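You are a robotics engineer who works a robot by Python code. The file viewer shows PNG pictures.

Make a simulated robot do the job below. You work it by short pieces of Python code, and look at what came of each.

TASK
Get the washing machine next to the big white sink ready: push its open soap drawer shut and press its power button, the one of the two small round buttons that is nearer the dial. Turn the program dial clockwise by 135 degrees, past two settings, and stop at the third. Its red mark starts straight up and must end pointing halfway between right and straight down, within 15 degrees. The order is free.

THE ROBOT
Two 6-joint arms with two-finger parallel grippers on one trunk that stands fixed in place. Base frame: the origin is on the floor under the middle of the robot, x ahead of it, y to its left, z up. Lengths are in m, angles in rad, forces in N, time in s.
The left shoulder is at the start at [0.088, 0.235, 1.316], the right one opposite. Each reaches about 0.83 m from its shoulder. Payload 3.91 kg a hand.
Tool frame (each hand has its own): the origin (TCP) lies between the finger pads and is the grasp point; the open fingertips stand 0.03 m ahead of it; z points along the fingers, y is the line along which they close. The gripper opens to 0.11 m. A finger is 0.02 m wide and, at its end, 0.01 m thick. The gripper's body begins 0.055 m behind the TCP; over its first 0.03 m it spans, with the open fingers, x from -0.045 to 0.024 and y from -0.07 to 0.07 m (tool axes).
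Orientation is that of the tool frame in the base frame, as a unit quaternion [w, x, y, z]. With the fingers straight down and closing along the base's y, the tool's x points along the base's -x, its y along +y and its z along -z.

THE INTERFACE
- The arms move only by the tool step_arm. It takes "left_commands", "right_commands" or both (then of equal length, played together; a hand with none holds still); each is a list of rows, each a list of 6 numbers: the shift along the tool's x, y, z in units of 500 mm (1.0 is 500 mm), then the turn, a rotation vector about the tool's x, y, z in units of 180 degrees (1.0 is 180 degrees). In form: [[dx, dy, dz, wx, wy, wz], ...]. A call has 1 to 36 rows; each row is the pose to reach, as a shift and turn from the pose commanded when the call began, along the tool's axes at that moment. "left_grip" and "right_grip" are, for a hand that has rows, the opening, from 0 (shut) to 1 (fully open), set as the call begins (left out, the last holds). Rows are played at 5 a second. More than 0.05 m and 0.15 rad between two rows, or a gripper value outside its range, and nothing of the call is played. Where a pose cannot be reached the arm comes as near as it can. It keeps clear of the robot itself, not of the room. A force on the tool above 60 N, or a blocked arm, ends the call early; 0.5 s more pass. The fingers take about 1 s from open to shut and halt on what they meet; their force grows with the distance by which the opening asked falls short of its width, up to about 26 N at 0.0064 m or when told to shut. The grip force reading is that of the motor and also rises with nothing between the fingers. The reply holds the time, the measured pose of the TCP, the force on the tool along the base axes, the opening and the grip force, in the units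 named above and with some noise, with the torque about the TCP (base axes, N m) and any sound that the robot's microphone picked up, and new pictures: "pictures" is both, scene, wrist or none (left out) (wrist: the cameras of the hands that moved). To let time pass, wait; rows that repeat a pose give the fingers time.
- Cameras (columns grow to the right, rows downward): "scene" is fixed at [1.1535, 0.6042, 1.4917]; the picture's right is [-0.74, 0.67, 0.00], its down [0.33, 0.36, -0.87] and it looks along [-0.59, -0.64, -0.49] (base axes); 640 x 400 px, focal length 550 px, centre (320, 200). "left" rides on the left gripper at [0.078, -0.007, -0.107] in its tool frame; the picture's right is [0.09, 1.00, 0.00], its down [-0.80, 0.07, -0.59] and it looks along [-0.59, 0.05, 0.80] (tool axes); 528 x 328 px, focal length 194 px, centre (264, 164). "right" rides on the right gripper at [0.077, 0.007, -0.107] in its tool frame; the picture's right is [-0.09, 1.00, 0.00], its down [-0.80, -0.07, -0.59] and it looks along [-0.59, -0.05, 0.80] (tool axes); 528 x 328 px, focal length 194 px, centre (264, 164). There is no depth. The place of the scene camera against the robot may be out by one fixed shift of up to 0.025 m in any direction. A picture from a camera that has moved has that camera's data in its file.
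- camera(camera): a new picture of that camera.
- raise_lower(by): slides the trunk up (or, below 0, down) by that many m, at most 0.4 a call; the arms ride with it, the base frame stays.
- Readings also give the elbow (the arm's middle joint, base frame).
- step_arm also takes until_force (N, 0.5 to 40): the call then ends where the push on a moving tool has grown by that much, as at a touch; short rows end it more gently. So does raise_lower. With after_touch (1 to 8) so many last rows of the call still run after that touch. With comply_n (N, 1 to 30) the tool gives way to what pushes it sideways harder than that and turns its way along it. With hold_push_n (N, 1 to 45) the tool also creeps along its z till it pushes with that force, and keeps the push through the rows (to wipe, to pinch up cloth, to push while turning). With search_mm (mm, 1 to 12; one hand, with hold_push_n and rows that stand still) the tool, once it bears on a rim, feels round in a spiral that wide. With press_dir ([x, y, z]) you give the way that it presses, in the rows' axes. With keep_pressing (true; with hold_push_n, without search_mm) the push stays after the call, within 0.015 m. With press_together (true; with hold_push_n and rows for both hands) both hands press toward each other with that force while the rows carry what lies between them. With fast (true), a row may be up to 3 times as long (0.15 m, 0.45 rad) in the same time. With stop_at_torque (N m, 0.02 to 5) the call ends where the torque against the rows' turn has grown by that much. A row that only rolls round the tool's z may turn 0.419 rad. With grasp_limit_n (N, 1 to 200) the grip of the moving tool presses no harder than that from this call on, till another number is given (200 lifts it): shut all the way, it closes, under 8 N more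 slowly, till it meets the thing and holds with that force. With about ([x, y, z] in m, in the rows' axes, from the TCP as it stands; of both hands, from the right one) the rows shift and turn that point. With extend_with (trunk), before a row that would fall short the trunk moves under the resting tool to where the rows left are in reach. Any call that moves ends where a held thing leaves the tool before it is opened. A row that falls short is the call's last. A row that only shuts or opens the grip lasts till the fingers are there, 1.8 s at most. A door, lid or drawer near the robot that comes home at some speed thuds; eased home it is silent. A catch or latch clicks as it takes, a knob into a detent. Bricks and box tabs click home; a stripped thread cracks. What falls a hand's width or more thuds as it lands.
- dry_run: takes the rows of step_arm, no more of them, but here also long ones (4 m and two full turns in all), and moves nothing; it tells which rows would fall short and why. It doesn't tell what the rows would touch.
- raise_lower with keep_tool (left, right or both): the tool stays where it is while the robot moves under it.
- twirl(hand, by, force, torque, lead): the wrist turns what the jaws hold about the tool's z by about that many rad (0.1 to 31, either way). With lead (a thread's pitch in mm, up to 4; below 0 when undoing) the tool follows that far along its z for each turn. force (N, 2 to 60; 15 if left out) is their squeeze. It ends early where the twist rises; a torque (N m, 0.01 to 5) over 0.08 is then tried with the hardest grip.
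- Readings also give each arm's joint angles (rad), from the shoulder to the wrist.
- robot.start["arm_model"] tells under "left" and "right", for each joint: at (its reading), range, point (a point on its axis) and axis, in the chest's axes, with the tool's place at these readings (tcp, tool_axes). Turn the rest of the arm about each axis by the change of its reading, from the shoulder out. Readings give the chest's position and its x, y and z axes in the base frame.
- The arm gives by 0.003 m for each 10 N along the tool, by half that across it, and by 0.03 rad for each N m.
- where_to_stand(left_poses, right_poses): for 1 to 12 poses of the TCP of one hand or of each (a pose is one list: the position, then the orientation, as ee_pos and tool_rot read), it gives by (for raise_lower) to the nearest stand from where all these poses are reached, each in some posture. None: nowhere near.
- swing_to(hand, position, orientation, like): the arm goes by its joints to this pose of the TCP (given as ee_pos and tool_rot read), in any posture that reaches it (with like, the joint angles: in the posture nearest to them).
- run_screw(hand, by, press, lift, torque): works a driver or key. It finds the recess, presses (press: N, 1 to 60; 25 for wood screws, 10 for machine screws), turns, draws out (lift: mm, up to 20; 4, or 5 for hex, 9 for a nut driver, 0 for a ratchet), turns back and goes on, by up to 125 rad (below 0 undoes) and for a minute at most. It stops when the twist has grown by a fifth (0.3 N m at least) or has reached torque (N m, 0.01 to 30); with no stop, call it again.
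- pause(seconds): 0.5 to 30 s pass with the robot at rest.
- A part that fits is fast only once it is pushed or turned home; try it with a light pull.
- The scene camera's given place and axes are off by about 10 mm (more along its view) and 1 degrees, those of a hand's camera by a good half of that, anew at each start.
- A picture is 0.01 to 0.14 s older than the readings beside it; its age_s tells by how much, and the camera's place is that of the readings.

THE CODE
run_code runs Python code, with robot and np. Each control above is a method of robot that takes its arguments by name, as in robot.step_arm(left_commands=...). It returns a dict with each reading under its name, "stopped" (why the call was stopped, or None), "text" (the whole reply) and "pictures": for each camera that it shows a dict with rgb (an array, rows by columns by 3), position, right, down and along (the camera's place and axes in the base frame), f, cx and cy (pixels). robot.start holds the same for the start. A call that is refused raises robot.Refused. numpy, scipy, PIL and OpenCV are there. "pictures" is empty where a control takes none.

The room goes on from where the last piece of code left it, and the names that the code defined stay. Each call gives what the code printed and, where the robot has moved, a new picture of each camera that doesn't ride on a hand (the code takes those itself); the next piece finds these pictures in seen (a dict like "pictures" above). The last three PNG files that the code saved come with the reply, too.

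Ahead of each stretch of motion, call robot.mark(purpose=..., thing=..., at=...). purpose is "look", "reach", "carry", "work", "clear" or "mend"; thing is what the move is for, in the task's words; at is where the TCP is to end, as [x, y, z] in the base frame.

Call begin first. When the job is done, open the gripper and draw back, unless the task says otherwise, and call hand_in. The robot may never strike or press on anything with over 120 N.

Request:
begin()

```text
The code runs in /workdir/runs/start0.
time: 0.0
left_ee_pos: [0.5329, 0.2345, 0.9082]
left_tool_rot: [0.0, 0.0, 1.0, 0.0]
left_force: [-0.6, -0.5, -0.4]
left_ft_torque: [-0.04, 0.0, -0.02]
left_gripper_width: 0.1099
left_grasp_force: 0.0
left_joint angles: [0.445, 0.112, 0.0, 1.525, 0.134, -1.955, 0.11]
left_elbow: [0.2552, 0.2627, 1.0085]
right_ee_pos: [0.3356, -0.4354, 0.9438]
right_tool_rot: [-0.001, -0.001, 1.0, 0.001]
right_force: [-0.8, 0.3, -0.2]
right_ft_torque: [-0.01, -0.01, 0.0]
right_gripper_width: 0.11
right_grasp_force: 0.1
right_joint angles: [-0.159, 0.946, 0.0, 2.054, 0.944, -1.7, 0.351]
right_elbow: [0.0549, -0.5174, 1.1134]
trunk travel left (down, up): [-0.809, 0.131]
chest position: [0.004, -0.0019, 1.3137]
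chest axes: [[1.0, 0.0004, -0.003], [-0.0004, 1.0, 0.0013], [0.003, -0.0013, 1.0]]
at 0 s; pictures: scene
```

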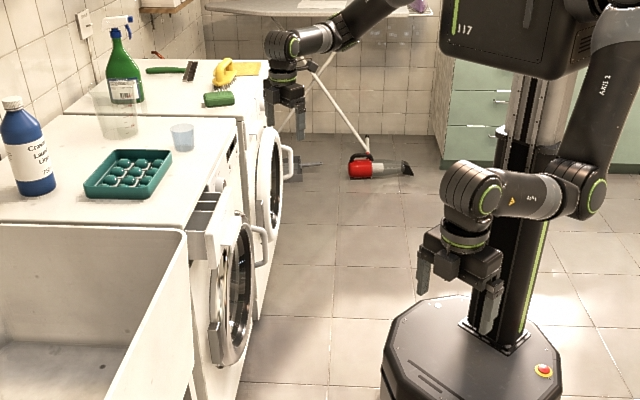

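```python
from PIL import Image
import cv2, json
print(robot.start.keys())
print(robot.start['arm_model'])
P={}
for c in ['scene','left','right']:
    r=robot.camera(camera=c)
    p=r['pictures'][c]
    P[c]=p
    print(c,{k:v for k,v in p.items() if k!='rgb'})
    im=Image.fromarray(p['rgb'])
    im.resize((im.width*2,im.height*2),Image.LANCZOS).save(f'{c}0.png')
```

```text
dict_keys(['stopped', 'text', 'time', 'left_ee_pos', 'left_tool_rot', 'left_force', 'left_ft_torque', 'left_gripper_width', 'left_grasp_force', 'left_joint angles', 'left_elbow', 'right_ee_pos', 'right_tool_rot', 'right_force', 'right_ft_torque', 'right_gripper_width', 'right_grasp_force', 'right_joint angles', 'right_elbow', 'trunk travel left (down, up)', 'chest position', 'chest axes', 'pictures', 'arm_model'])
{'left': {'at': [0.44541, 0.11135, 0.0, 1.52524, 0.13369, -1.95442, 0.10978], 'range': [[-1.15192, 2.96706], [-0.40143, 2.56563], [0.0, 0.0], [0.03491, 2.51327], [-2.86234, 2.86234], [-2.00713, 2.00713], [-3.00197, 3.00197]], 'point': [[0.076, 0.1667, 0.0002], [0.0835, 0.2363, 0.0018], [0.1286, 0.2453, -0.0926], [0.2518, 0.2643, -0.3045], [0.3449, 0.2566, -0.2877], [0.5263, 0.2365, -0.213], [0.5266, 0.2365, -0.268]], 'axis': [[0.0007, -0.9692, -0.2461], [0.9012, -0.106, 0.4203], [0.0, 0.0, 0.0], [-0.0592, -0.9906, -0.1231], [-0.9198, 0.102, -0.3788], [-0.1103, -0.9939, 0.0002], [-0.0049, 0.0008, 1.0]], 'slides': [False, False, False, False, False, False, False], 'tcp': [0.5272, 0.2364, -0.403], 'tool_axes': [[-1.0, 0.0007, -0.0049], [0.0007, 1.0, -0.0008], [0.0049, -0.0008, -1.0]]}, 'right': {'at': [-0.15935, 0.94579, 0.0, 2.05355, 0.94352, -1.70082, 0.34994], 'range': [[-1.15192, 2.96706], [-0.40143, 2.56563], [0.0, 0.0], [0.03491, 2.51327], [-2.86234, 2.86234], [-2.00713, 2.00713], [-3.00197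, 3.00197]], 'point': [[0.076, -0.1633, 0.0006], [0.0733, -0.2332, 0.0009], [0.0607, -0.3182, -0.0594], [0.051, -0.5173, -0.2033], [0.1444, -0.5004, -0.2025], [0.3279, -0.4332, -0.1762], [0.3282, -0.4333, -0.2312]], 'axis': [[-0.0008, -0.9686, 0.2487], [-0.9878, 0.0395, 0.1507], [0.0, 0.0, 0.0], [0.0993, -0.586, 0.8042], [0.9306, 0.3407, 0.1334], [0.3434, -0.9392, 0.003], [0.0047, -0.0015, -1.0]], 'slides': [False, False, False, False, False, False, False], 'tcp': [0.3288, -0.4335, -0.3662], 'tool_axes': [[-1.0, -0.0006, -0.0047], [-0.0005, 1.0, -0.0015], [0.0047, -0.0015, -1.0]]}}
scene {'position': array([1.1535, 0.6042, 1.4917]), 'right': array([-0.7393,  0.6734,  0.    ]), 'down': array([ 0.3292,  0.3614, -0.8724]), 'along': array([-0.5874, -0.6449, -0.4889]), 'f': 549.5, 'cx': 320.0, 'cy': 200.0, 'age_s': 0.047}
left {'position': array([0.455 , 0.2277, 1.016 ]), 'right': array([-0.0885,  0.996 ,  0.0024]), 'down': array([0.8022, 0.0698, 0.593 ]), 'along': array([ 0.5906,  0.0544, -0.8052]), 'f': 193.9, 'cx': 264.0, 'cy': 164.0, 'age_s': 0.05}
right {'position': array([ 0.2569, -0.4286,  1.051 ]), 'right': array([8.750e-02, 9.962e-01, 9.000e-04]), 'down': array([ 0.8018, -0.071 ,  0.5934]), 'along': array([ 0.5911, -0.0512, -0.805 ]), 'f': 193.9, 'cx': 264.0, 'cy': 164.0, 'age_s': 0.025}
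at 0 s; pictures: scene0.png, left0.png, right0.png
```

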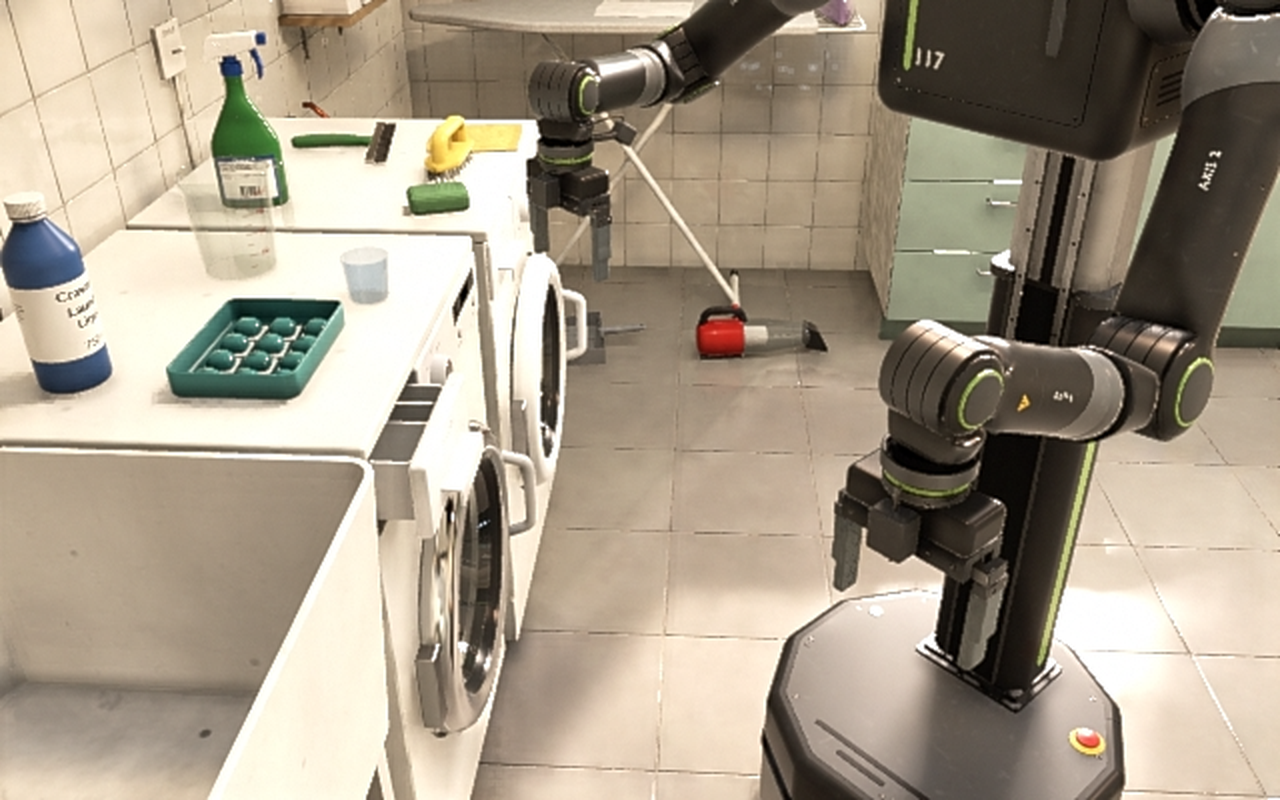

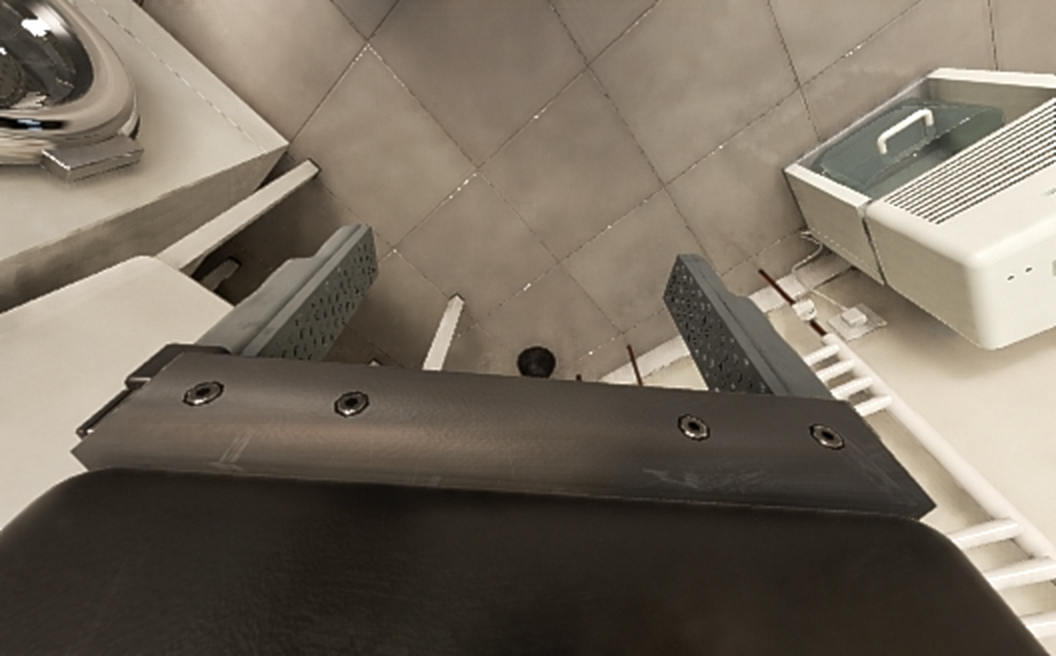

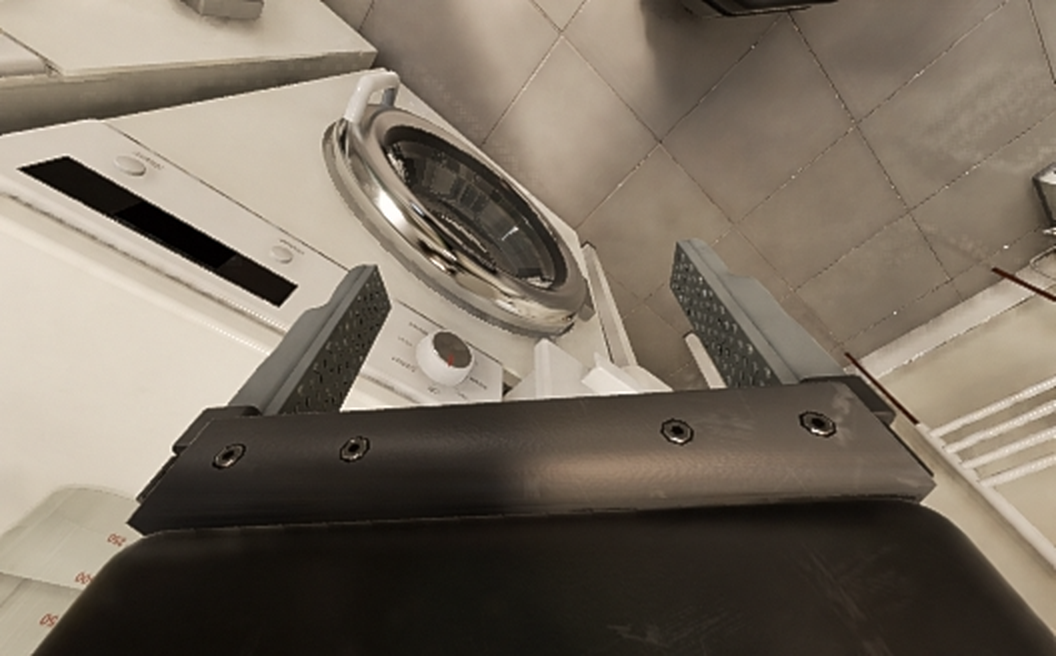

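```python
def crop(p,box,s,name):
    im=Image.fromarray(p['rgb']).crop(box)
    im=im.resize((im.width*s,im.height*s),Image.BICUBIC)
    a=np.array(im).copy()
    x0,y0,x1,y1=box
    step=10 if s>=5 else 20
    for x in range((x0//step+1)*step,x1,step):
        X=int((x-x0+.5)*s); cv2.line(a,(X,0),(X,8),(255,0,0),1); cv2.putText(a,str(x),(X-12,20),0,.4,(255,0,0),1)
    for y in range((y0//step+1)*step,y1,step):
        Y=int((y-y0+.5)*s); cv2.line(a,(0,Y),(8,Y),(255,0,0),1); cv2.putText(a,str(y),(10,Y+4),0,.4,(255,0,0),1)
    Image.fromarray(a).save(name)
def ray(p,u,v):
    d=np.array(p['along'])+np.array(p['right'])*(u-p['cx'])/p['f']+np.array(p['down'])*(v-p['cy'])/p['f']
    return np.array(p['position']),d/np.linalg.norm(d)
def tri(*obs):
    A=np.zeros((3,3));b=np.zeros(3);rs=[]
    for p,u,v in obs:
        o,d=ray(p,u,v);M=np.eye(3)-np.outer(d,d);A+=M;b+=M@o;rs.append((o,M))
    x=np.linalg.solve(A,b)
    return x,[round(float(np.linalg.norm(M@(x-o))),4) for o,M in rs]
def proj(p,X):
    d=np.array(X)-p['position'];z=d@p['along']
    return np.array([p['cx']+p['f']*(d@p['right'])/z,p['cy']+p['f']*(d@p['down'])/z])
def onplane(p,u,v,X0,n):
    o,d=ray(p,u,v);n=np.array(n);return o+d*((np.array(X0)-o)@n)/(d@n)
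np.set_printoptions(precision=4,suppress=True)
crop(P['scene'],(160,100,300,290),6,'a.png')
crop(P['right'],(0,30,180,190),6,'b.png')
crop(P['right'],(160,120,350,220),6,'c.png')
print(tri((P['scene'],222,185),(P['right'],225,174)))
```

```text
(array([ 0.4668, -0.5217,  0.8027]), [0.0135, 0.0135])
at 0 s; pictures: a.png, b.png, c.png
```

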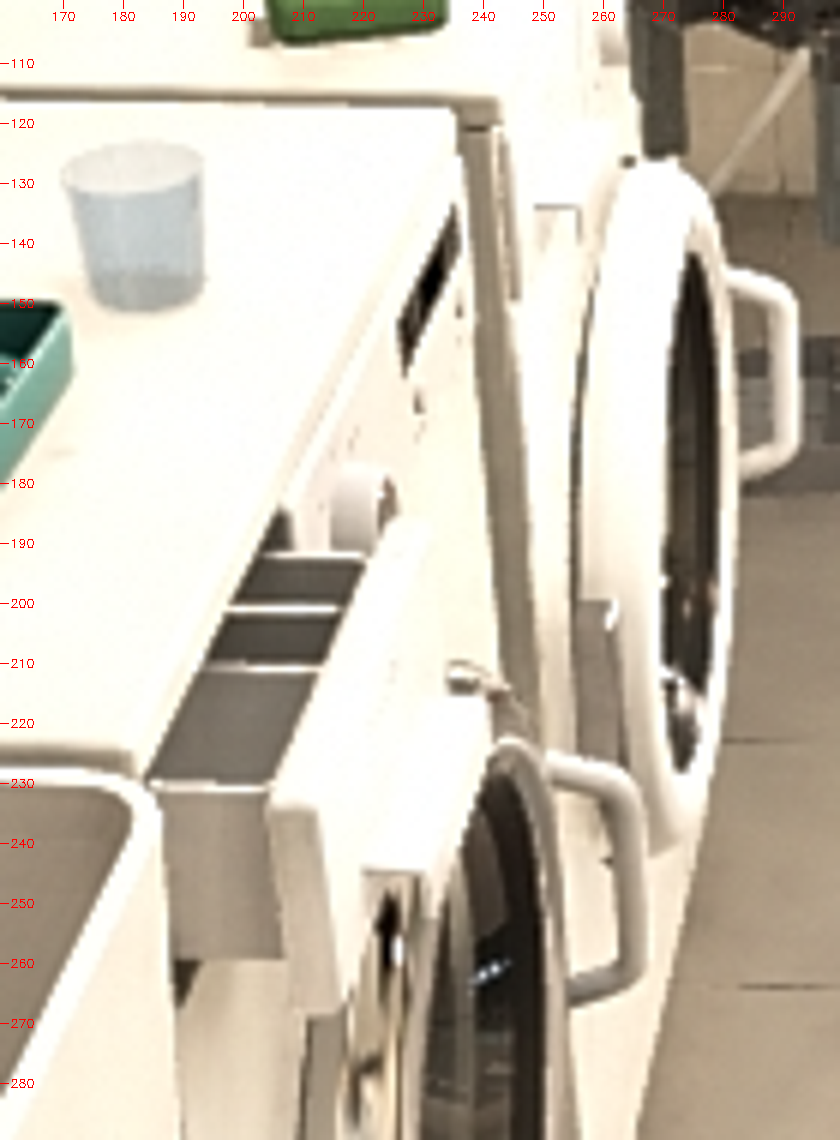

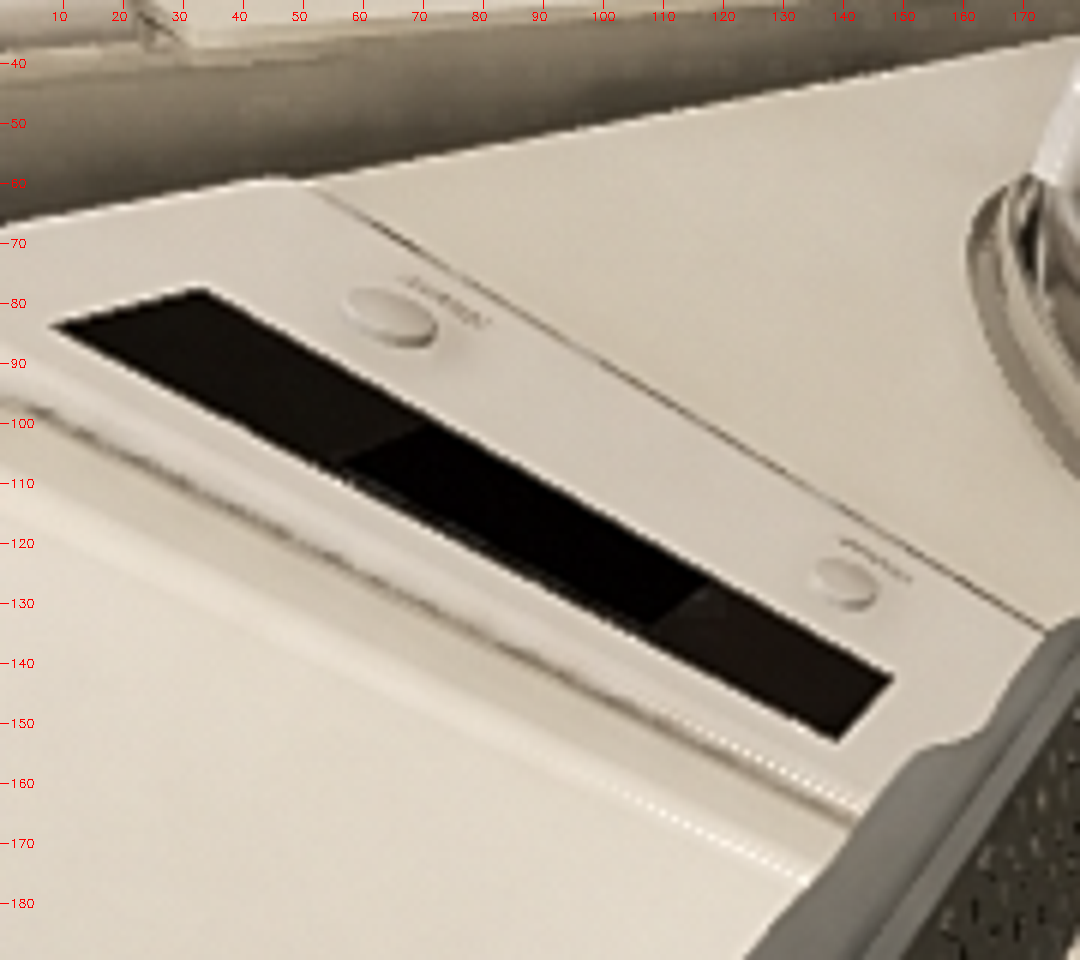

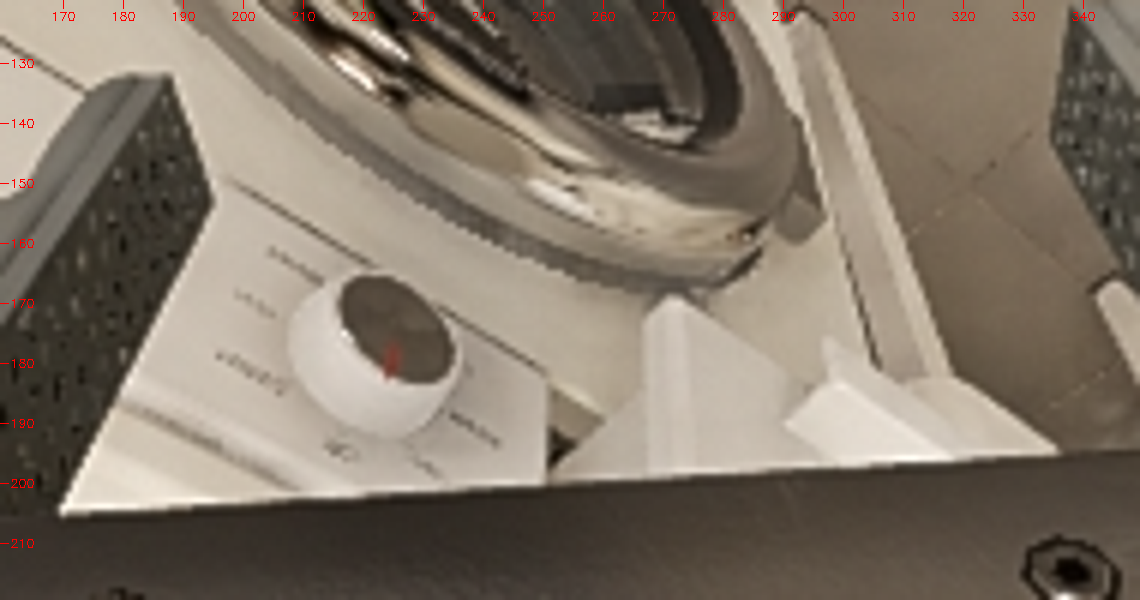

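```python
from scipy.spatial.transform import Rotation as Rot
S,R_,L_=P['scene'],P['right'],P['left']
def hdir(p,a,b):
    n=np.cross(ray(p,*a)[1],ray(p,*b)[1]); d=np.cross(n,[0,0,1]); d/=np.linalg.norm(d)
    if d[0]<0:d=-d
    return np.degrees(np.arctan2(d[1],d[0]))
print('seam',hdir(R_,(52,61),(251,182)))
print('disp low',hdir(R_,(33.5,77.3),(148.5,142.5)))
print('disp up',hdir(R_,(7.5,84),(139,153.3)))
print('scene top edge',hdir(S,(181,224),(234,118)))
print('scene side edge',hdir(S,(0,221),(181,224)), hdir(S,(62,114),(234,118)))
print('drawer front',hdir(S,(212,234),(230,186)))
for nm,a,b in [('dial',(224,185),(225.5,174.5)),('disp UL',(225.7,154),(139,153.3)),('disp LL',(227,162.5),(148.5,142.5)),('disp UR',(235.3,133.5),(7.5,84)),('disp LR',(236,141),(33.5,77.3)),('pow',(230,166),(140,126.5)),('start',(236.7,150),(64.5,82)),('drawer top right front',(230,186),(275,205))]:
    print(nm,tri((S,*a),(R_,*b)))
def q2R(q): return Rot.from_quat([q[1],q[2],q[3],q[0]]).as_matrix()
def R2q(R): 
    q=Rot.from_matrix(R).as_quat(); return [q[3],q[0],q[1],q[2]]
for h in ['left','right']:
    p=np.array(robot.start[h+'_ee_pos']);R=q2R(robot.start[h+'_tool_rot'])
    for s in (-1,1):
        X=p+R@[0,s*.06,.03]
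        print(h,s,proj(S,X),proj(P[h],p+R@[0,s*.055,.03]))
print('floor corner', onplane(R_,290,119,[0,0,0],[0,0,1]), onplane(L_,144,72,[0,0,0],[0,0,1]))
print('floor tile',hdir(S,(333,265),(329,385)),hdir(S,(262,315),(380,318)), hdir(R_,(281,16),(366,113)), hdir(L_,(184,22),(238,86)))
crop(S,(400,220,520,350),7,'a.png')
crop(S,(250,60,330,150),8,'b.png')
```

```text
seam 44.99235958001982
disp low 44.723098622406184
disp up 45.300753763902726
scene top edge 45.219039794235485
scene side edge -44.11816590676505 -46.00606060169971
drawer front 45.83155161329274
dial (array([ 0.4644, -0.5187,  0.8045]), [0.0113, 0.0113])
disp UL (array([ 0.3908, -0.6178,  0.8374]), [0.0114, 0.0114])
disp LL (array([ 0.3893, -0.6163,  0.8114]), [0.0114, 0.0114])
disp UR (array([ 0.2908, -0.7151,  0.8409]), [0.0121, 0.0121])
disp LR (array([ 0.2912, -0.7106,  0.8172]), [0.0138, 0.0138])
pow (array([ 0.3718, -0.631 ,  0.7905]), [0.0104, 0.0104])
start (array([ 0.3019, -0.6951,  0.7974]), [0.0121, 0.0121])
drawer top right front (array([ 0.498 , -0.4377,  0.8465]), [0.0094, 0.0094])
left -1 [418.8882 302.4905] [194.612  135.6222]
left 1 [479.1247 339.2436] [329.7047 145.9672]
right -1 [269.3083 139.401 ] [197.7654 147.1146]
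right 1 [298.4033 153.0122] [332.8922 136.5934]
floor corner [ 0.7216 -0.3184  0.    ] [ 0.7022 -0.328   0.    ]
floor tile 45.35894171607164 -44.489970624312825 44.07912241414923 43.7491033483861
at 0 s; pictures: a.png, b.png
```

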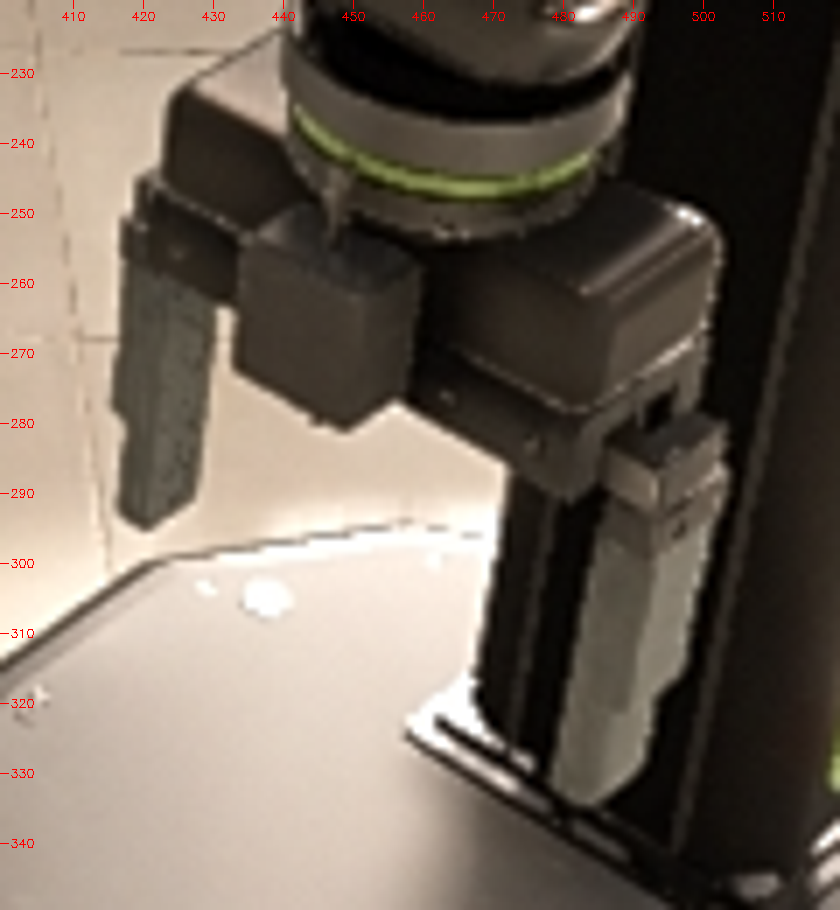

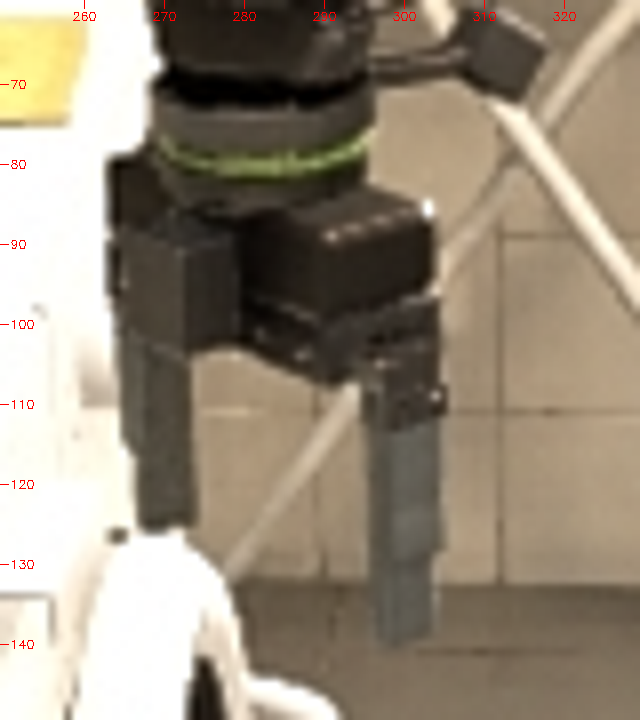

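```python
def avg(c,n=6):
    ps=[robot.camera(camera=c)['pictures'][c] for _ in range(n)]
    p=dict(ps[-1]);p['rgb']=np.mean([q['rgb'] for q in ps],0).round().astype(np.uint8);return p
crop(R_,(130,110,400,215),5,'a.png')
crop(L_,(110,100,410,205),5,'b.png')
crop(L_,(0,0,170,150),6,'c.png')
r=robot.camera(camera='right');print(r['text'])
```

```text
taken
at 0 s; pictures: a.png, b.png, c.png
```

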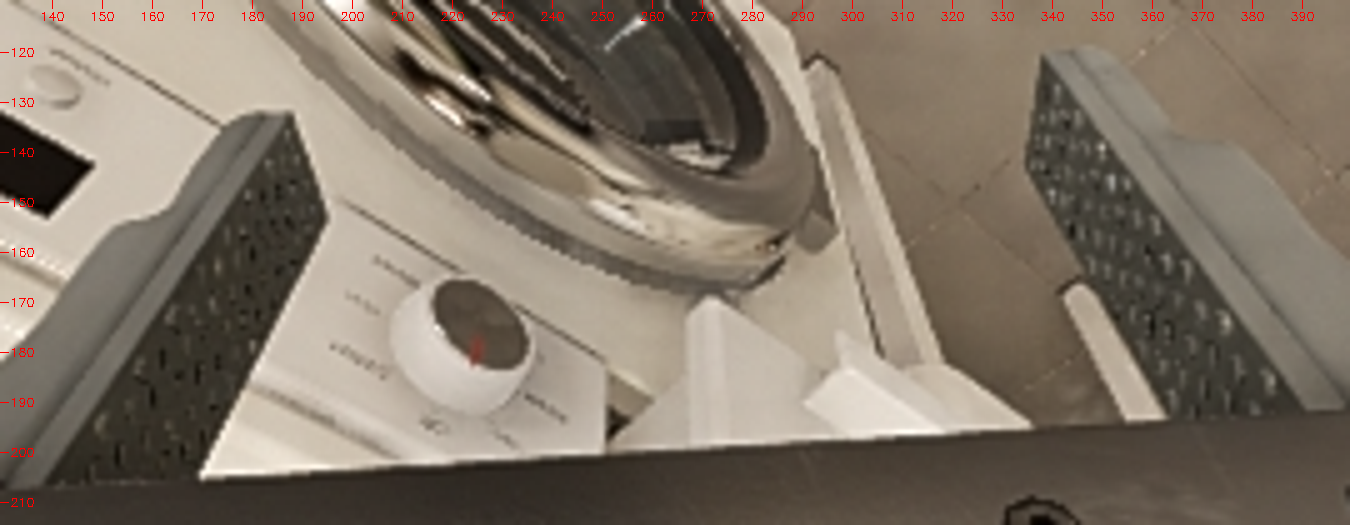

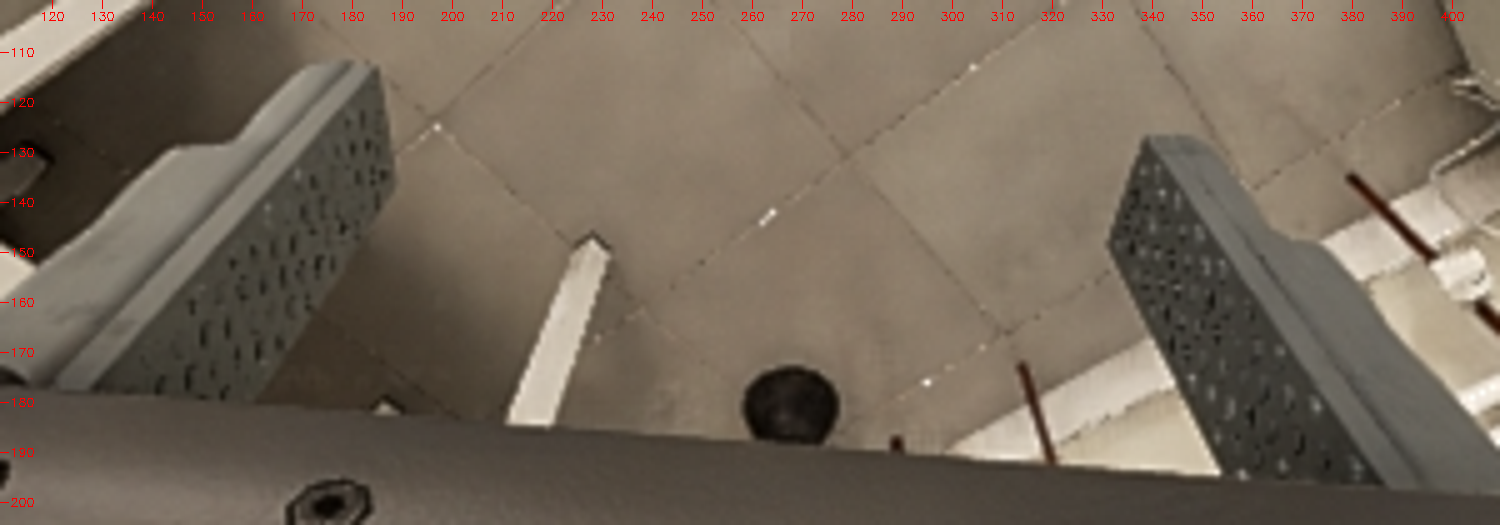

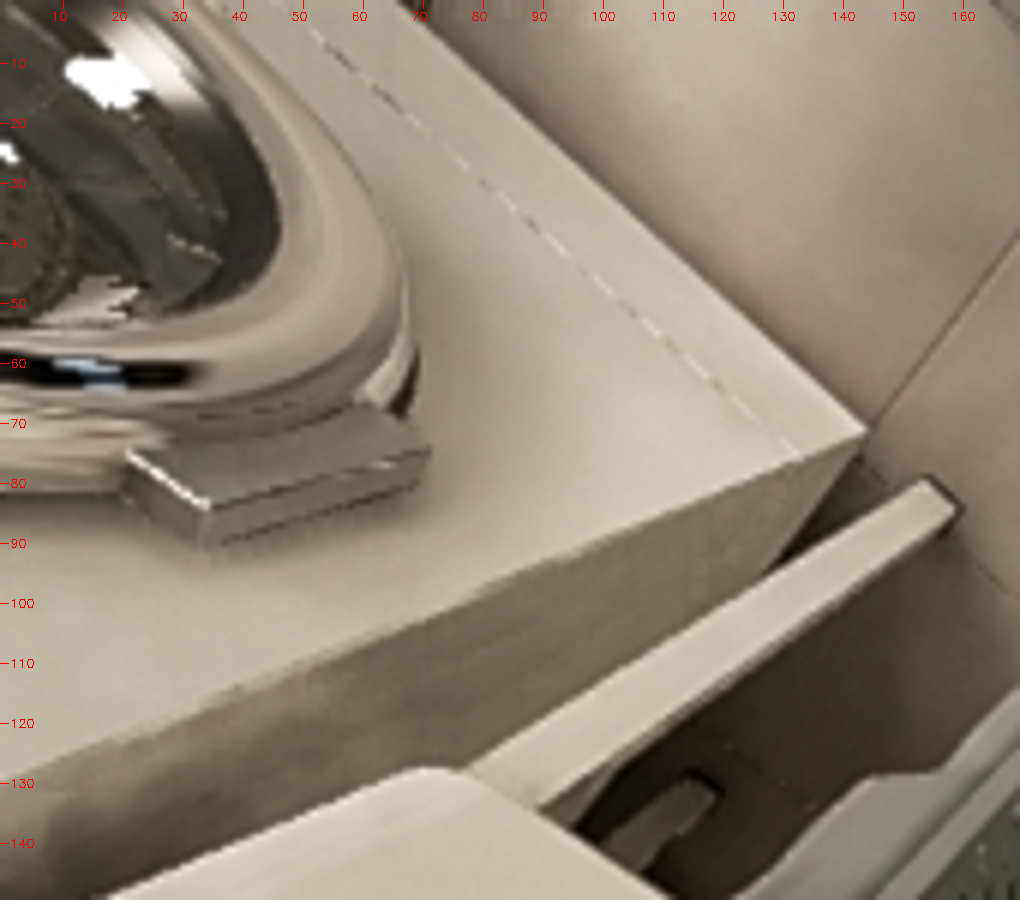

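```python
from scipy.optimize import least_squares
st=robot.start
views={'S':('scene',S,None),'R0':('right',R_,(np.array(st['right_ee_pos']),q2R(st['right_tool_rot']))),'L0':('left',L_,(np.array(st['left_ee_pos']),q2R(st['left_tool_rot'])))}
def toolpt(v,x): p,R=views[v][2]; return p+R@np.array(x)
known=[('R0',toolpt('R0',[.01,-.055,.03]),(187.7,132)),('R0',toolpt('R0',[-.01,-.055,.03]),(195.2,152.5)),('R0',toolpt('R0',[.01,.055,.03]),(338,120.3)),('R0',toolpt('R0',[-.01,.055,.03]),(334.5,142.5)),
('L0',toolpt('L0',[.01,-.055,.03]),(185.5,112.5)),('L0',toolpt('L0',[-.01,-.055,.03]),(188.8,136)),('L0',toolpt('L0',[.01,.055,.03]),(338.5,127)),('L0',toolpt('L0',[-.01,.055,.03]),(331,148.5)),
('S',toolpt('L0',[0,-.06,.03]),(421.8,291.8)),('S',toolpt('L0',[0,.06,.03]),(484.7,330.5)),('S',toolpt('R0',[0,-.06,.03]),(270.2,124.8)),('S',toolpt('R0',[0,.06,.03]),(300,138.8))]
obs={'dial':[('S',224,185),('R0',225.7,174.3)],'UL':[('S',225.7,154),('R0',139,153.3)],'LL':[('S',227,162.5),('R0',148.5,142.5)],'UR':[('S',235.3,133.5),('R0',7.5,84)],'LR':[('S',236,141),('R0',33.5,77.3)],'pow':[('S',229.7,166),('R0',140,126.3)],'start':[('S',236.7,150),('R0',64.5,81.8)],
'leg1':[('R0',293.5,122.5),('L0',156,82.5)],'leg2':[('R0',345,167.5),('L0',228,148.5)],'dr_LR':[('R0',272,168.5)]}
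obs.pop('dr_LR')
zknown={'leg1':0.005,'leg2':0.005}
hlines=[('R0',(52,61),(251,182),0),('R0',(33.5,77.3),(148.5,142.5),0),('S',(181,224),(234,118),0),('S',(333,265),(329,385),0),('S',(262,315),(380,318),1),('L0',(67,0),(144,71),0),('R0',(52,59.5),(178,35.5),2),('L0',(144,71),(0,129),2)]
cams=['scene','right','left']
def corr(v,x):
    c,p,_=views[v];i=cams.index(c)*6
    B=np.array([p['right'],p['down'],p['along']]).T
    B2=B@Rot.from_rotvec(x[i+3:i+6]).as_matrix()
    q=dict(p);q['position']=p['position']+B@x[i:i+3];q['right'],q['down'],q['along']=B2.T
    return q
def BA(extra=None):
    names=list(obs)
    x0=np.r_[np.zeros(18),np.radians(45),np.concatenate([tri(*[(views[v][1],a,b) for v,a,b in obs[k]])[0] for k in names])]
    sig=np.r_[.015,.015,.025,[.017]*3,.006,.006,.012,[.01]*3,.006,.006,.012,[.01]*3]
    def f(x):
        C={v:corr(v,x) for v in views};r=list(x[:18]/sig)
        for v,X,uv in known: r+=list((proj(C[v],X)-uv)/.8)
        pts={k:x[19+3*i:22+3*i] for i,k in enumerate(names)}
        for k in names:
            for v,a,b in obs[k]: r+=list((proj(C[v],pts[k])-(a,b))/.8)
            if k in zknown: r.append((pts[k][2]-zknown[k])/.008)
        th=x[18];D=[np.array([np.cos(th),np.sin(th),0]),np.array([np.sin(th),-np.cos(th),0]),np.array([0,0,1.])]
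        for v,a,b,k in hlines:
            n=np.cross(ray(C[v],*a)[1],ray(C[v],*b)[1]);n/=np.linalg.norm(n);r.append(n@D[k]/.007)
        if extra: r+=extra(pts,D)
        return np.array(r)
    s=least_squares(f,x0);x=s.x
    print('cost',s.cost,len(s.fun)-len(x),'max',np.abs(s.fun).max(),np.abs(s.fun).argmax());print(x[:18].reshape(3,6),np.degrees(x[18]))
    cov=np.linalg.inv(s.jac.T@s.jac);sd=np.sqrt(np.diag(cov))
    pts={k:x[19+3*i:22+3*i] for i,k in enumerate(names)}
    for i,k in enumerate(names): print(k,pts[k],'W',W(pts[k]),sd[19+3*i:22+3*i])
    return x,pts
N=np.array([1,-1,0])/2**.5;U=np.array([-1,-1,0])/2**.5;Z=np.array([0,0,1.])
def W(X): return np.array([X@U,X@N,X[2]])
def Bs(a,d,z): return a*U+d*N+z*Z
x,pts=BA()
Sc=corr('S',x);Rc=corr('R0',x)
print('start TCP',W(np.array(st['right_ee_pos'])))
```

```text
cost 15.98880340309346 42 max 1.2868009416092987 83
[[ 0.0061  0.0058  0.0307 -0.019  -0.0076 -0.0017]
 [-0.0004  0.0015  0.0099 -0.0051  0.0102 -0.0032]
 [ 0.0019  0.0056  0.0128  0.0021 -0.0051 -0.012 ]] 45.250516139990474
dial [ 0.4788 -0.5135  0.7791] W [0.0245 0.7017 0.7791] [0.002  0.0019 0.0024]
UL [ 0.4036 -0.6193  0.8095] W [0.1525 0.7233 0.8095] [0.0017 0.0026 0.0027]
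LL [ 0.4021 -0.618   0.7821] W [0.1526 0.7213 0.7821] [0.0018 0.0026 0.0029]
UR [ 0.2998 -0.726   0.8082] W [0.3014 0.7253 0.8082] [0.0015 0.0049 0.0036]
LR [ 0.2995 -0.7216  0.7812] W [0.2985 0.722  0.7812] [0.0016 0.0048 0.0039]
pow [ 0.3843 -0.6351  0.759 ] W [0.1773 0.7208 0.759 ] [0.0017 0.0029 0.0032]
start [ 0.3108 -0.7059  0.7613] W [0.2793 0.7189 0.7613] [0.0016 0.0044 0.004 ]
leg1 [ 0.7582 -0.2879  0.001 ] W [-0.3325  0.7397  0.001 ] [0.0057 0.007  0.0069]
leg2 [1.1087 0.0627 0.0054] W [-0.8283  0.7397  0.0054] [0.0084 0.0077 0.0073]
start TCP [0.0706 0.5452 0.9438]
at 0 s; pictures: none, as the robot has not moved
```

```python
d0=.722
print('drawer slot right edge',W(onplane(Rc,251,183,Bs(0,d0,0),N)),W(onplane(Rc,251,199,Bs(0,d0,0),N)))
aR=W(onplane(Rc,251,190,Bs(0,d0,0),N))[0]
for nm,uv in [('front low right',(272,168.5)),('front low right back',(267,173)),('front right edge up',(275,198))]:
    print(nm,W(onplane(Rc,*uv,Bs(aR,0,0),U)))
print('scene front top right',W(onplane(Sc,230,186,Bs(aR,0,0),U)))
zt=W(onplane(Sc,230,186,Bs(aR,0,0),U))[2]
X=W(onplane(Sc,212,234,[0,0,zt],Z));print('front top left',X)
aL=X[0]
for nm,uv in [('front low left',(216,268)),('back top left',(204.5,234)),('washer top corner',(181,224)),('tray at panel',(184,230))]:
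    print(nm,W(onplane(Sc,*uv,Bs(aL,0,0),U)))
print('handle right top at face',[W(t) if i==0 else t for i,t in enumerate(tri((Sc,233,215.5),(Rc,290.5,190.5)))])
print('handle right top front',[W(t) if i==0 else t for i,t in enumerate(tri((Sc,240.5,215.5),(Rc,299,183.5)))])
h=tri((Sc,240.5,215.5),(Rc,299,183.5))[0]
for uv in [(220,244.5),(229,244.5)]: print(W(onplane(Sc,*uv,h,Z)))
print('lip low',W(onplane(Rc,297,175.5,h,U)))
for uv in [(216,170),(235,180),(224,165.5),(228,183.5)]: print('dial rim',W(onplane(Rc,*uv,pts['dial'],N)))
a=S['rgb'].astype(float); a=np.clip((a-215)*255/40,0,255).astype(np.uint8)
crop({'rgb':a},(170,160,270,290),8,'a.png')
```

```text
drawer slot right edge [-0.0466  0.722   0.7332] [-0.0492  0.722   0.7781]
front low right [-0.0478  0.6563  0.7457]
front low right back [-0.0478  0.6712  0.7457]
front right edge up [-0.0478  0.6539  0.8255]
scene front top right [-0.0478  0.6701  0.8183]
front top left [-0.2594  0.6672  0.8183]
front low left [-0.2594  0.6675  0.7278]
back top left [-0.2594  0.6834  0.8177]
washer top corner [-0.2594  0.731   0.8415]
tray at panel [-0.2594  0.7265  0.8265]
handle right top at face [array([-0.1003,  0.6591,  0.7672]), [0.0025, 0.0025]]
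handle right top front [array([-0.1007,  0.6384,  0.7666]), [0.0, 0.0]]
[-0.2242  0.6624  0.7666]
[-0.2232  0.6423  0.7666]
lip low [-0.1007  0.6389  0.7422]
dial rim [0.0434 0.7017 0.7808]
dial rim [0.0038 0.7017 0.7779]
dial rim [0.0314 0.7017 0.7576]
dial rim [0.016  0.7017 0.7959]
at 0 s; pictures: a.png
```

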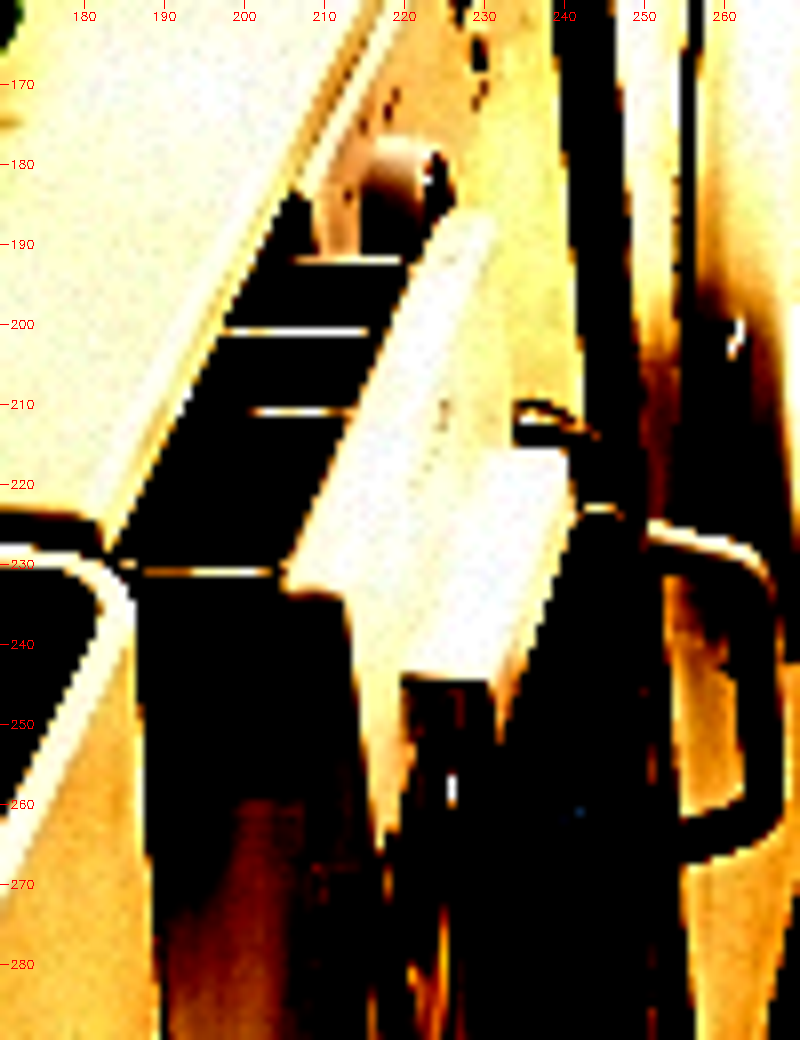

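```python
from scipy.spatial.transform import Slerp
def Rt(roll=0,pitch=0):
    R0=np.array([-Z,-U,N]).T
    return R0@Rot.from_euler('y',pitch,degrees=True).as_matrix()@Rot.from_euler('z',roll,degrees=True).as_matrix()
print(np.linalg.det(Rt()),Rt(0,15)[:,2])
def pose(a,d,z,roll=0,pitch=0): return list(Bs(a,d,z))+R2q(Rt(roll,pitch))
PS=[pose(-.155,.57,.79),pose(-.155,.70,.79),pose(.025,.62,.78,-67),pose(.025,.69,.78,-67),pose(.025,.69,.78,0),pose(.025,.69,.78,68),pose(.177,.64,.76),pose(.177,.7,.76)]
print(robot.where_to_stand(right_poses=PS)['text'])
for p in PS: print(robot.where_to_stand(right_poses=[p])['text'])
cur=[np.array(st['right_ee_pos']),q2R(st['right_tool_rot'])]
def rows_for(poses,base=None):
    p0,R0=base or cur
    return [list(map(float,np.r_[R0.T@(p-p0)/.5,Rot.from_matrix(R0.T@R).as_rotvec()/np.pi])) for p,R in poses]
def path(ctrl,R1,n=None,base=None,ds=.03,dr=.11):
    p0,R0=base or cur
    C=np.array([p0]+list(ctrl))
    def bez(t):
        Q=C.copy()
        while len(Q)>1: Q=(1-t)*Q[:-1]+t*Q[1:]
        return Q[0]
    T=np.linspace(0,1,200);B=np.array([bez(t) for t in T]);s=np.r_[0,np.cumsum(np.linalg.norm(np.diff(B,axis=0),axis=1))]
    rv=Rot.from_matrix(R0.T@R1).as_rotvec()
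    if n is None: n=int(np.ceil(max(s[-1]/ds,np.linalg.norm(rv)/dr,1)))+2
    w=np.minimum(1,np.minimum(np.arange(1,n+1),np.arange(n,0,-1))/3);f=np.cumsum(w)/w.sum()
    return [(bez(np.interp(k*s[-1],s,T)),R0@Rot.from_rotvec(rv*k).as_matrix()) for k in f]
pp=path([Bs(-.05,.50,.88),Bs(-.155,.57,.79)],Rt())
print(len(pp));print(robot.dry_run(right_commands=rows_for(pp))['text'])
seq=pp+[(np.array(p[:3]),q2R(p[3:])) for p in PS[1:]]
print(robot.dry_run(right_commands=rows_for(seq))['text'])
```

```text
0.9999999999999999 [ 0.683  -0.683  -0.2588]
by: -0.1
by: -0.1
by: -0.2
by: -0.1
by: -0.2
by: -0.2
by: -0.2
by: -0.1
by: -0.2
18
every row is in reach
right hand would fall short: row 19, 23, 24 (row 19: the arm is stretched; short by 0.007 m and 0.0 rad; another posture of the arm reaches the last pose; with extend_with the robot looks for a place from which the rows are in reach)
at 0 s; pictures: scene
```

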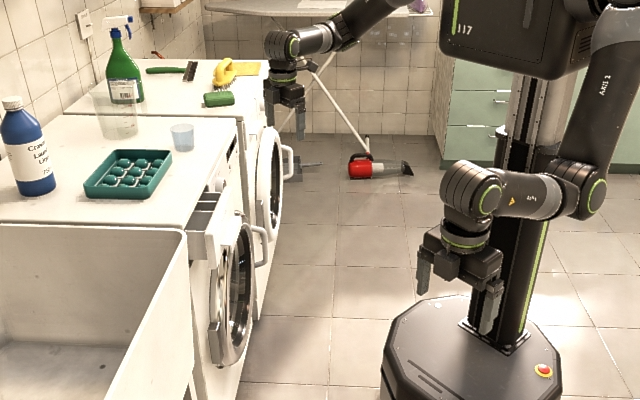

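```python
M=st['arm_model']['right'];ch=np.array(st['chest position'])
def fk(q,full=False):
    Rr=np.eye(3);t=np.zeros(3);J=[]
    for i in range(7):
        ax=np.array(M['axis'][i]);pt=np.array(M['point'][i]);J.append(Rr@pt+t)
        if not ax.any(): continue
        Ri=Rot.from_rotvec(ax/np.linalg.norm(ax)*(q[i]-M['at'][i])).as_matrix()
        t=t+Rr@(pt-Ri@pt);Rr=Rr@Ri
    o=(Rr@np.array(M['tcp'])+t,Rr@np.array(M['tool_axes']).T)
    return o+(J,) if full else o
def ik(p,R,q0,c):
    def f(q):
        a,b=fk(q);return np.r_[a+c-p,.3*Rot.from_matrix(b.T@R).as_rotvec(),1e-4*(q-q0)]
    s=least_squares(f,q0);return s.x,np.linalg.norm(s.fun[:6])
for by in (-.15,-.2,-.25):
    print(by);c=ch+[0,0,by];q=np.array(M['at']);b=(cur[0]+[0,0,by],cur[1])
    for p in PS:
        for t in path([np.array(p[:3])],q2R(p[3:]),base=b): q,e=ik(*t,q,c)
        b=t;print(W(t[0]),q.round(2),round(e,4),'elbow',W(fk(q,1)[2][3]+c).round(2))
```

```text
-0.15
[-0.155  0.57   0.79 ] [-0.04 -0.21 -0.    1.56 -1.83 -0.78  1.63] 0.0 elbow [0.05 0.18 0.82]
[-0.155  0.7    0.79 ] [ 0.23  0.08 -0.    1.28 -1.55 -0.82  1.66] 0.0 elbow [0.05 0.31 0.83]
[0.025 0.62  0.78 ] [-0.28  0.21 -0.    1.73 -1.47 -0.76  0.56] 0.0 elbow [0.22 0.22 0.83]
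[0.025 0.69  0.78 ] [-0.14  0.35 -0.    1.57 -1.36 -0.76  0.59] 0.0 elbow [0.21 0.29 0.84]
[0.025 0.69  0.78 ] [-0.14  0.35 -0.    1.57 -1.36 -0.76  1.76] 0.0 elbow [0.21 0.29 0.84]
[0.025 0.69  0.78 ] [-0.14  0.35 -0.    1.57 -1.36 -0.76  2.95] 0.0 elbow [0.21 0.29 0.84]
[0.177 0.64  0.76 ] [-0.48  0.54 -0.    1.62 -1.47 -0.78  2.18] 0.0 elbow [0.33 0.24 0.89]
[0.177 0.7   0.76 ] [-0.35  0.61 -0.    1.47 -1.42 -0.74  2.21] 0.0 elbow [0.32 0.29 0.89]
-0.2
[-0.155  0.57   0.79 ] [-0.04 -0.25  0.    1.73 -1.69 -0.74  1.39] 0.0 elbow [0.04 0.17 0.77]
[-0.155  0.7    0.79 ] [ 0.22  0.09  0.    1.46 -1.38 -0.84  1.43] 0.0 elbow [0.06 0.31 0.78]
[0.025 0.62  0.78 ] [-0.29  0.25 -0.    1.91 -1.27 -0.8   0.33] 0.0 elbow [0.23 0.22 0.78]
[0.025 0.69  0.78 ] [-0.15  0.4  -0.    1.75 -1.15 -0.82  0.38] 0.0 elbow [0.23 0.3  0.79]
[0.025 0.69  0.78 ] [-0.15  0.4   0.    1.75 -1.15 -0.82  1.55] 0.0 elbow [0.23 0.3  0.79]
[0.025 0.69  0.78 ] [-0.15  0.4   0.    1.75 -1.15 -0.82  2.73] 0.0 elbow [0.23 0.3  0.79]
[0.177 0.64  0.76 ] [-0.54  0.63  0.    1.8  -1.27 -0.84  2.02] 0.0 elbow [0.36 0.25 0.87]
[0.177 0.7   0.76 ] [-0.41  0.71  0.    1.65 -1.2  -0.8   2.04] 0.0 elbow [0.35 0.3  0.87]
-0.25
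[-0.155  0.57   0.79 ] [-0.02 -0.28  0.    1.88 -1.54 -0.74  1.14] 0.0 elbow [0.03 0.17 0.73]
[-0.155  0.7    0.79 ] [ 0.24  0.1   0.    1.61 -1.23 -0.88  1.21] 0.0 elbow [0.06 0.32 0.73]
[0.025 0.62  0.78 ] [-0.28  0.31  0.    2.07 -1.09 -0.89  0.13] 0.0 elbow [0.24 0.24 0.74]
[0.025 0.69  0.78 ] [-0.15  0.47  0.    1.9  -0.97 -0.91  0.21] 0.0 elbow [0.25 0.31 0.75]
[0.025 0.69  0.78 ] [-0.15  0.47  0.    1.9  -0.97 -0.91  1.38] 0.0 elbow [0.25 0.31 0.75]
[0.025 0.69  0.78 ] [-0.15  0.47 -0.    1.9  -0.97 -0.91  2.57] 0.0 elbow [0.25 0.31 0.75]
[0.177 0.64  0.76 ] [-0.59  0.76 -0.    1.97 -1.08 -0.94  1.91] 0.0 elbow [0.39 0.27 0.85]
[0.177 0.7   0.76 ] [-0.46  0.84 -0.    1.81 -1.01 -0.89  1.94] 0.0 elbow [0.37 0.32 0.85]
at 0 s; pictures: none, as the robot has not moved
```

```python
def show(r):
    print('stopped',r['stopped'],'t',r['time'],'W',W(np.array(r['right_ee_pos'])),'F',W(np.array(r['right_force'])).round(1),'T',W(np.array(r['right_ft_torque'])).round(3),'w',r['right_gripper_width'],r['right_grasp_force'],'rot',Rot.from_matrix(Rt().T@q2R(r['right_tool_rot'])).as_euler('XYZ',degrees=True).round(1),r['right_joint angles'])
    for l in r['text'].split('\n'):
        if not l.startswith(('left_','right_','time','chest','trunk')): print('  |',l)
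def sync(r): cur[0]=np.array(r['right_ee_pos']);cur[1]=q2R(r['right_tool_rot'])
def go(poses,**kw):
    r=robot.step_arm(right_commands=rows_for(poses),**kw)
    if r['stopped']: sync(r)
    else: cur[0],cur[1]=poses[-1]
    show(r);return r
def snap(name,r):
    p=robot.camera(camera='right')['pictures']['right']
    views[name]=('right',p,(np.array(r['right_ee_pos']),q2R(r['right_tool_rot'])))
    crop(p,(0,0,528,240),3,name+'.png');return p
robot.mark(purpose='reach',thing='soap drawer',at=list(map(float,Bs(-.155,.57,.795))))
r=robot.raise_lower(by=-.18);show(r);sync(r);snap('R1',r)
pp=path([Bs(-.12,.52,.795),Bs(-.155,.57,.795)],Rt())
d=robot.dry_run(right_commands=rows_for(pp))['text'];print(d)
if r['stopped'] is None and 'every row' in d:
    r=go(pp,right_grip=0);snap('R2',r)
```

```text
stopped None t 2.8 W [0.0724 0.5455 0.7661] F [-0.1 -0.6 -0.2] T [ 0.007  0.021 -0.02 ] w 0.11 0.1 rot [179.9  89.8 134.9] [-0.157, 0.944, 0.0, 2.051, 0.944, -1.702, 0.347]
right hand would fall short: row 14, 15, 16, 17, 18 (row 14: the arm would meet the robot's body; short by 0.015 m and 0.105 rad; the last pose is in reach with the trunk moved by 0.05 m; with extend_with the robot looks for a place from which the rows are in reach)
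at 3 s; pictures: scene, R1.png
```

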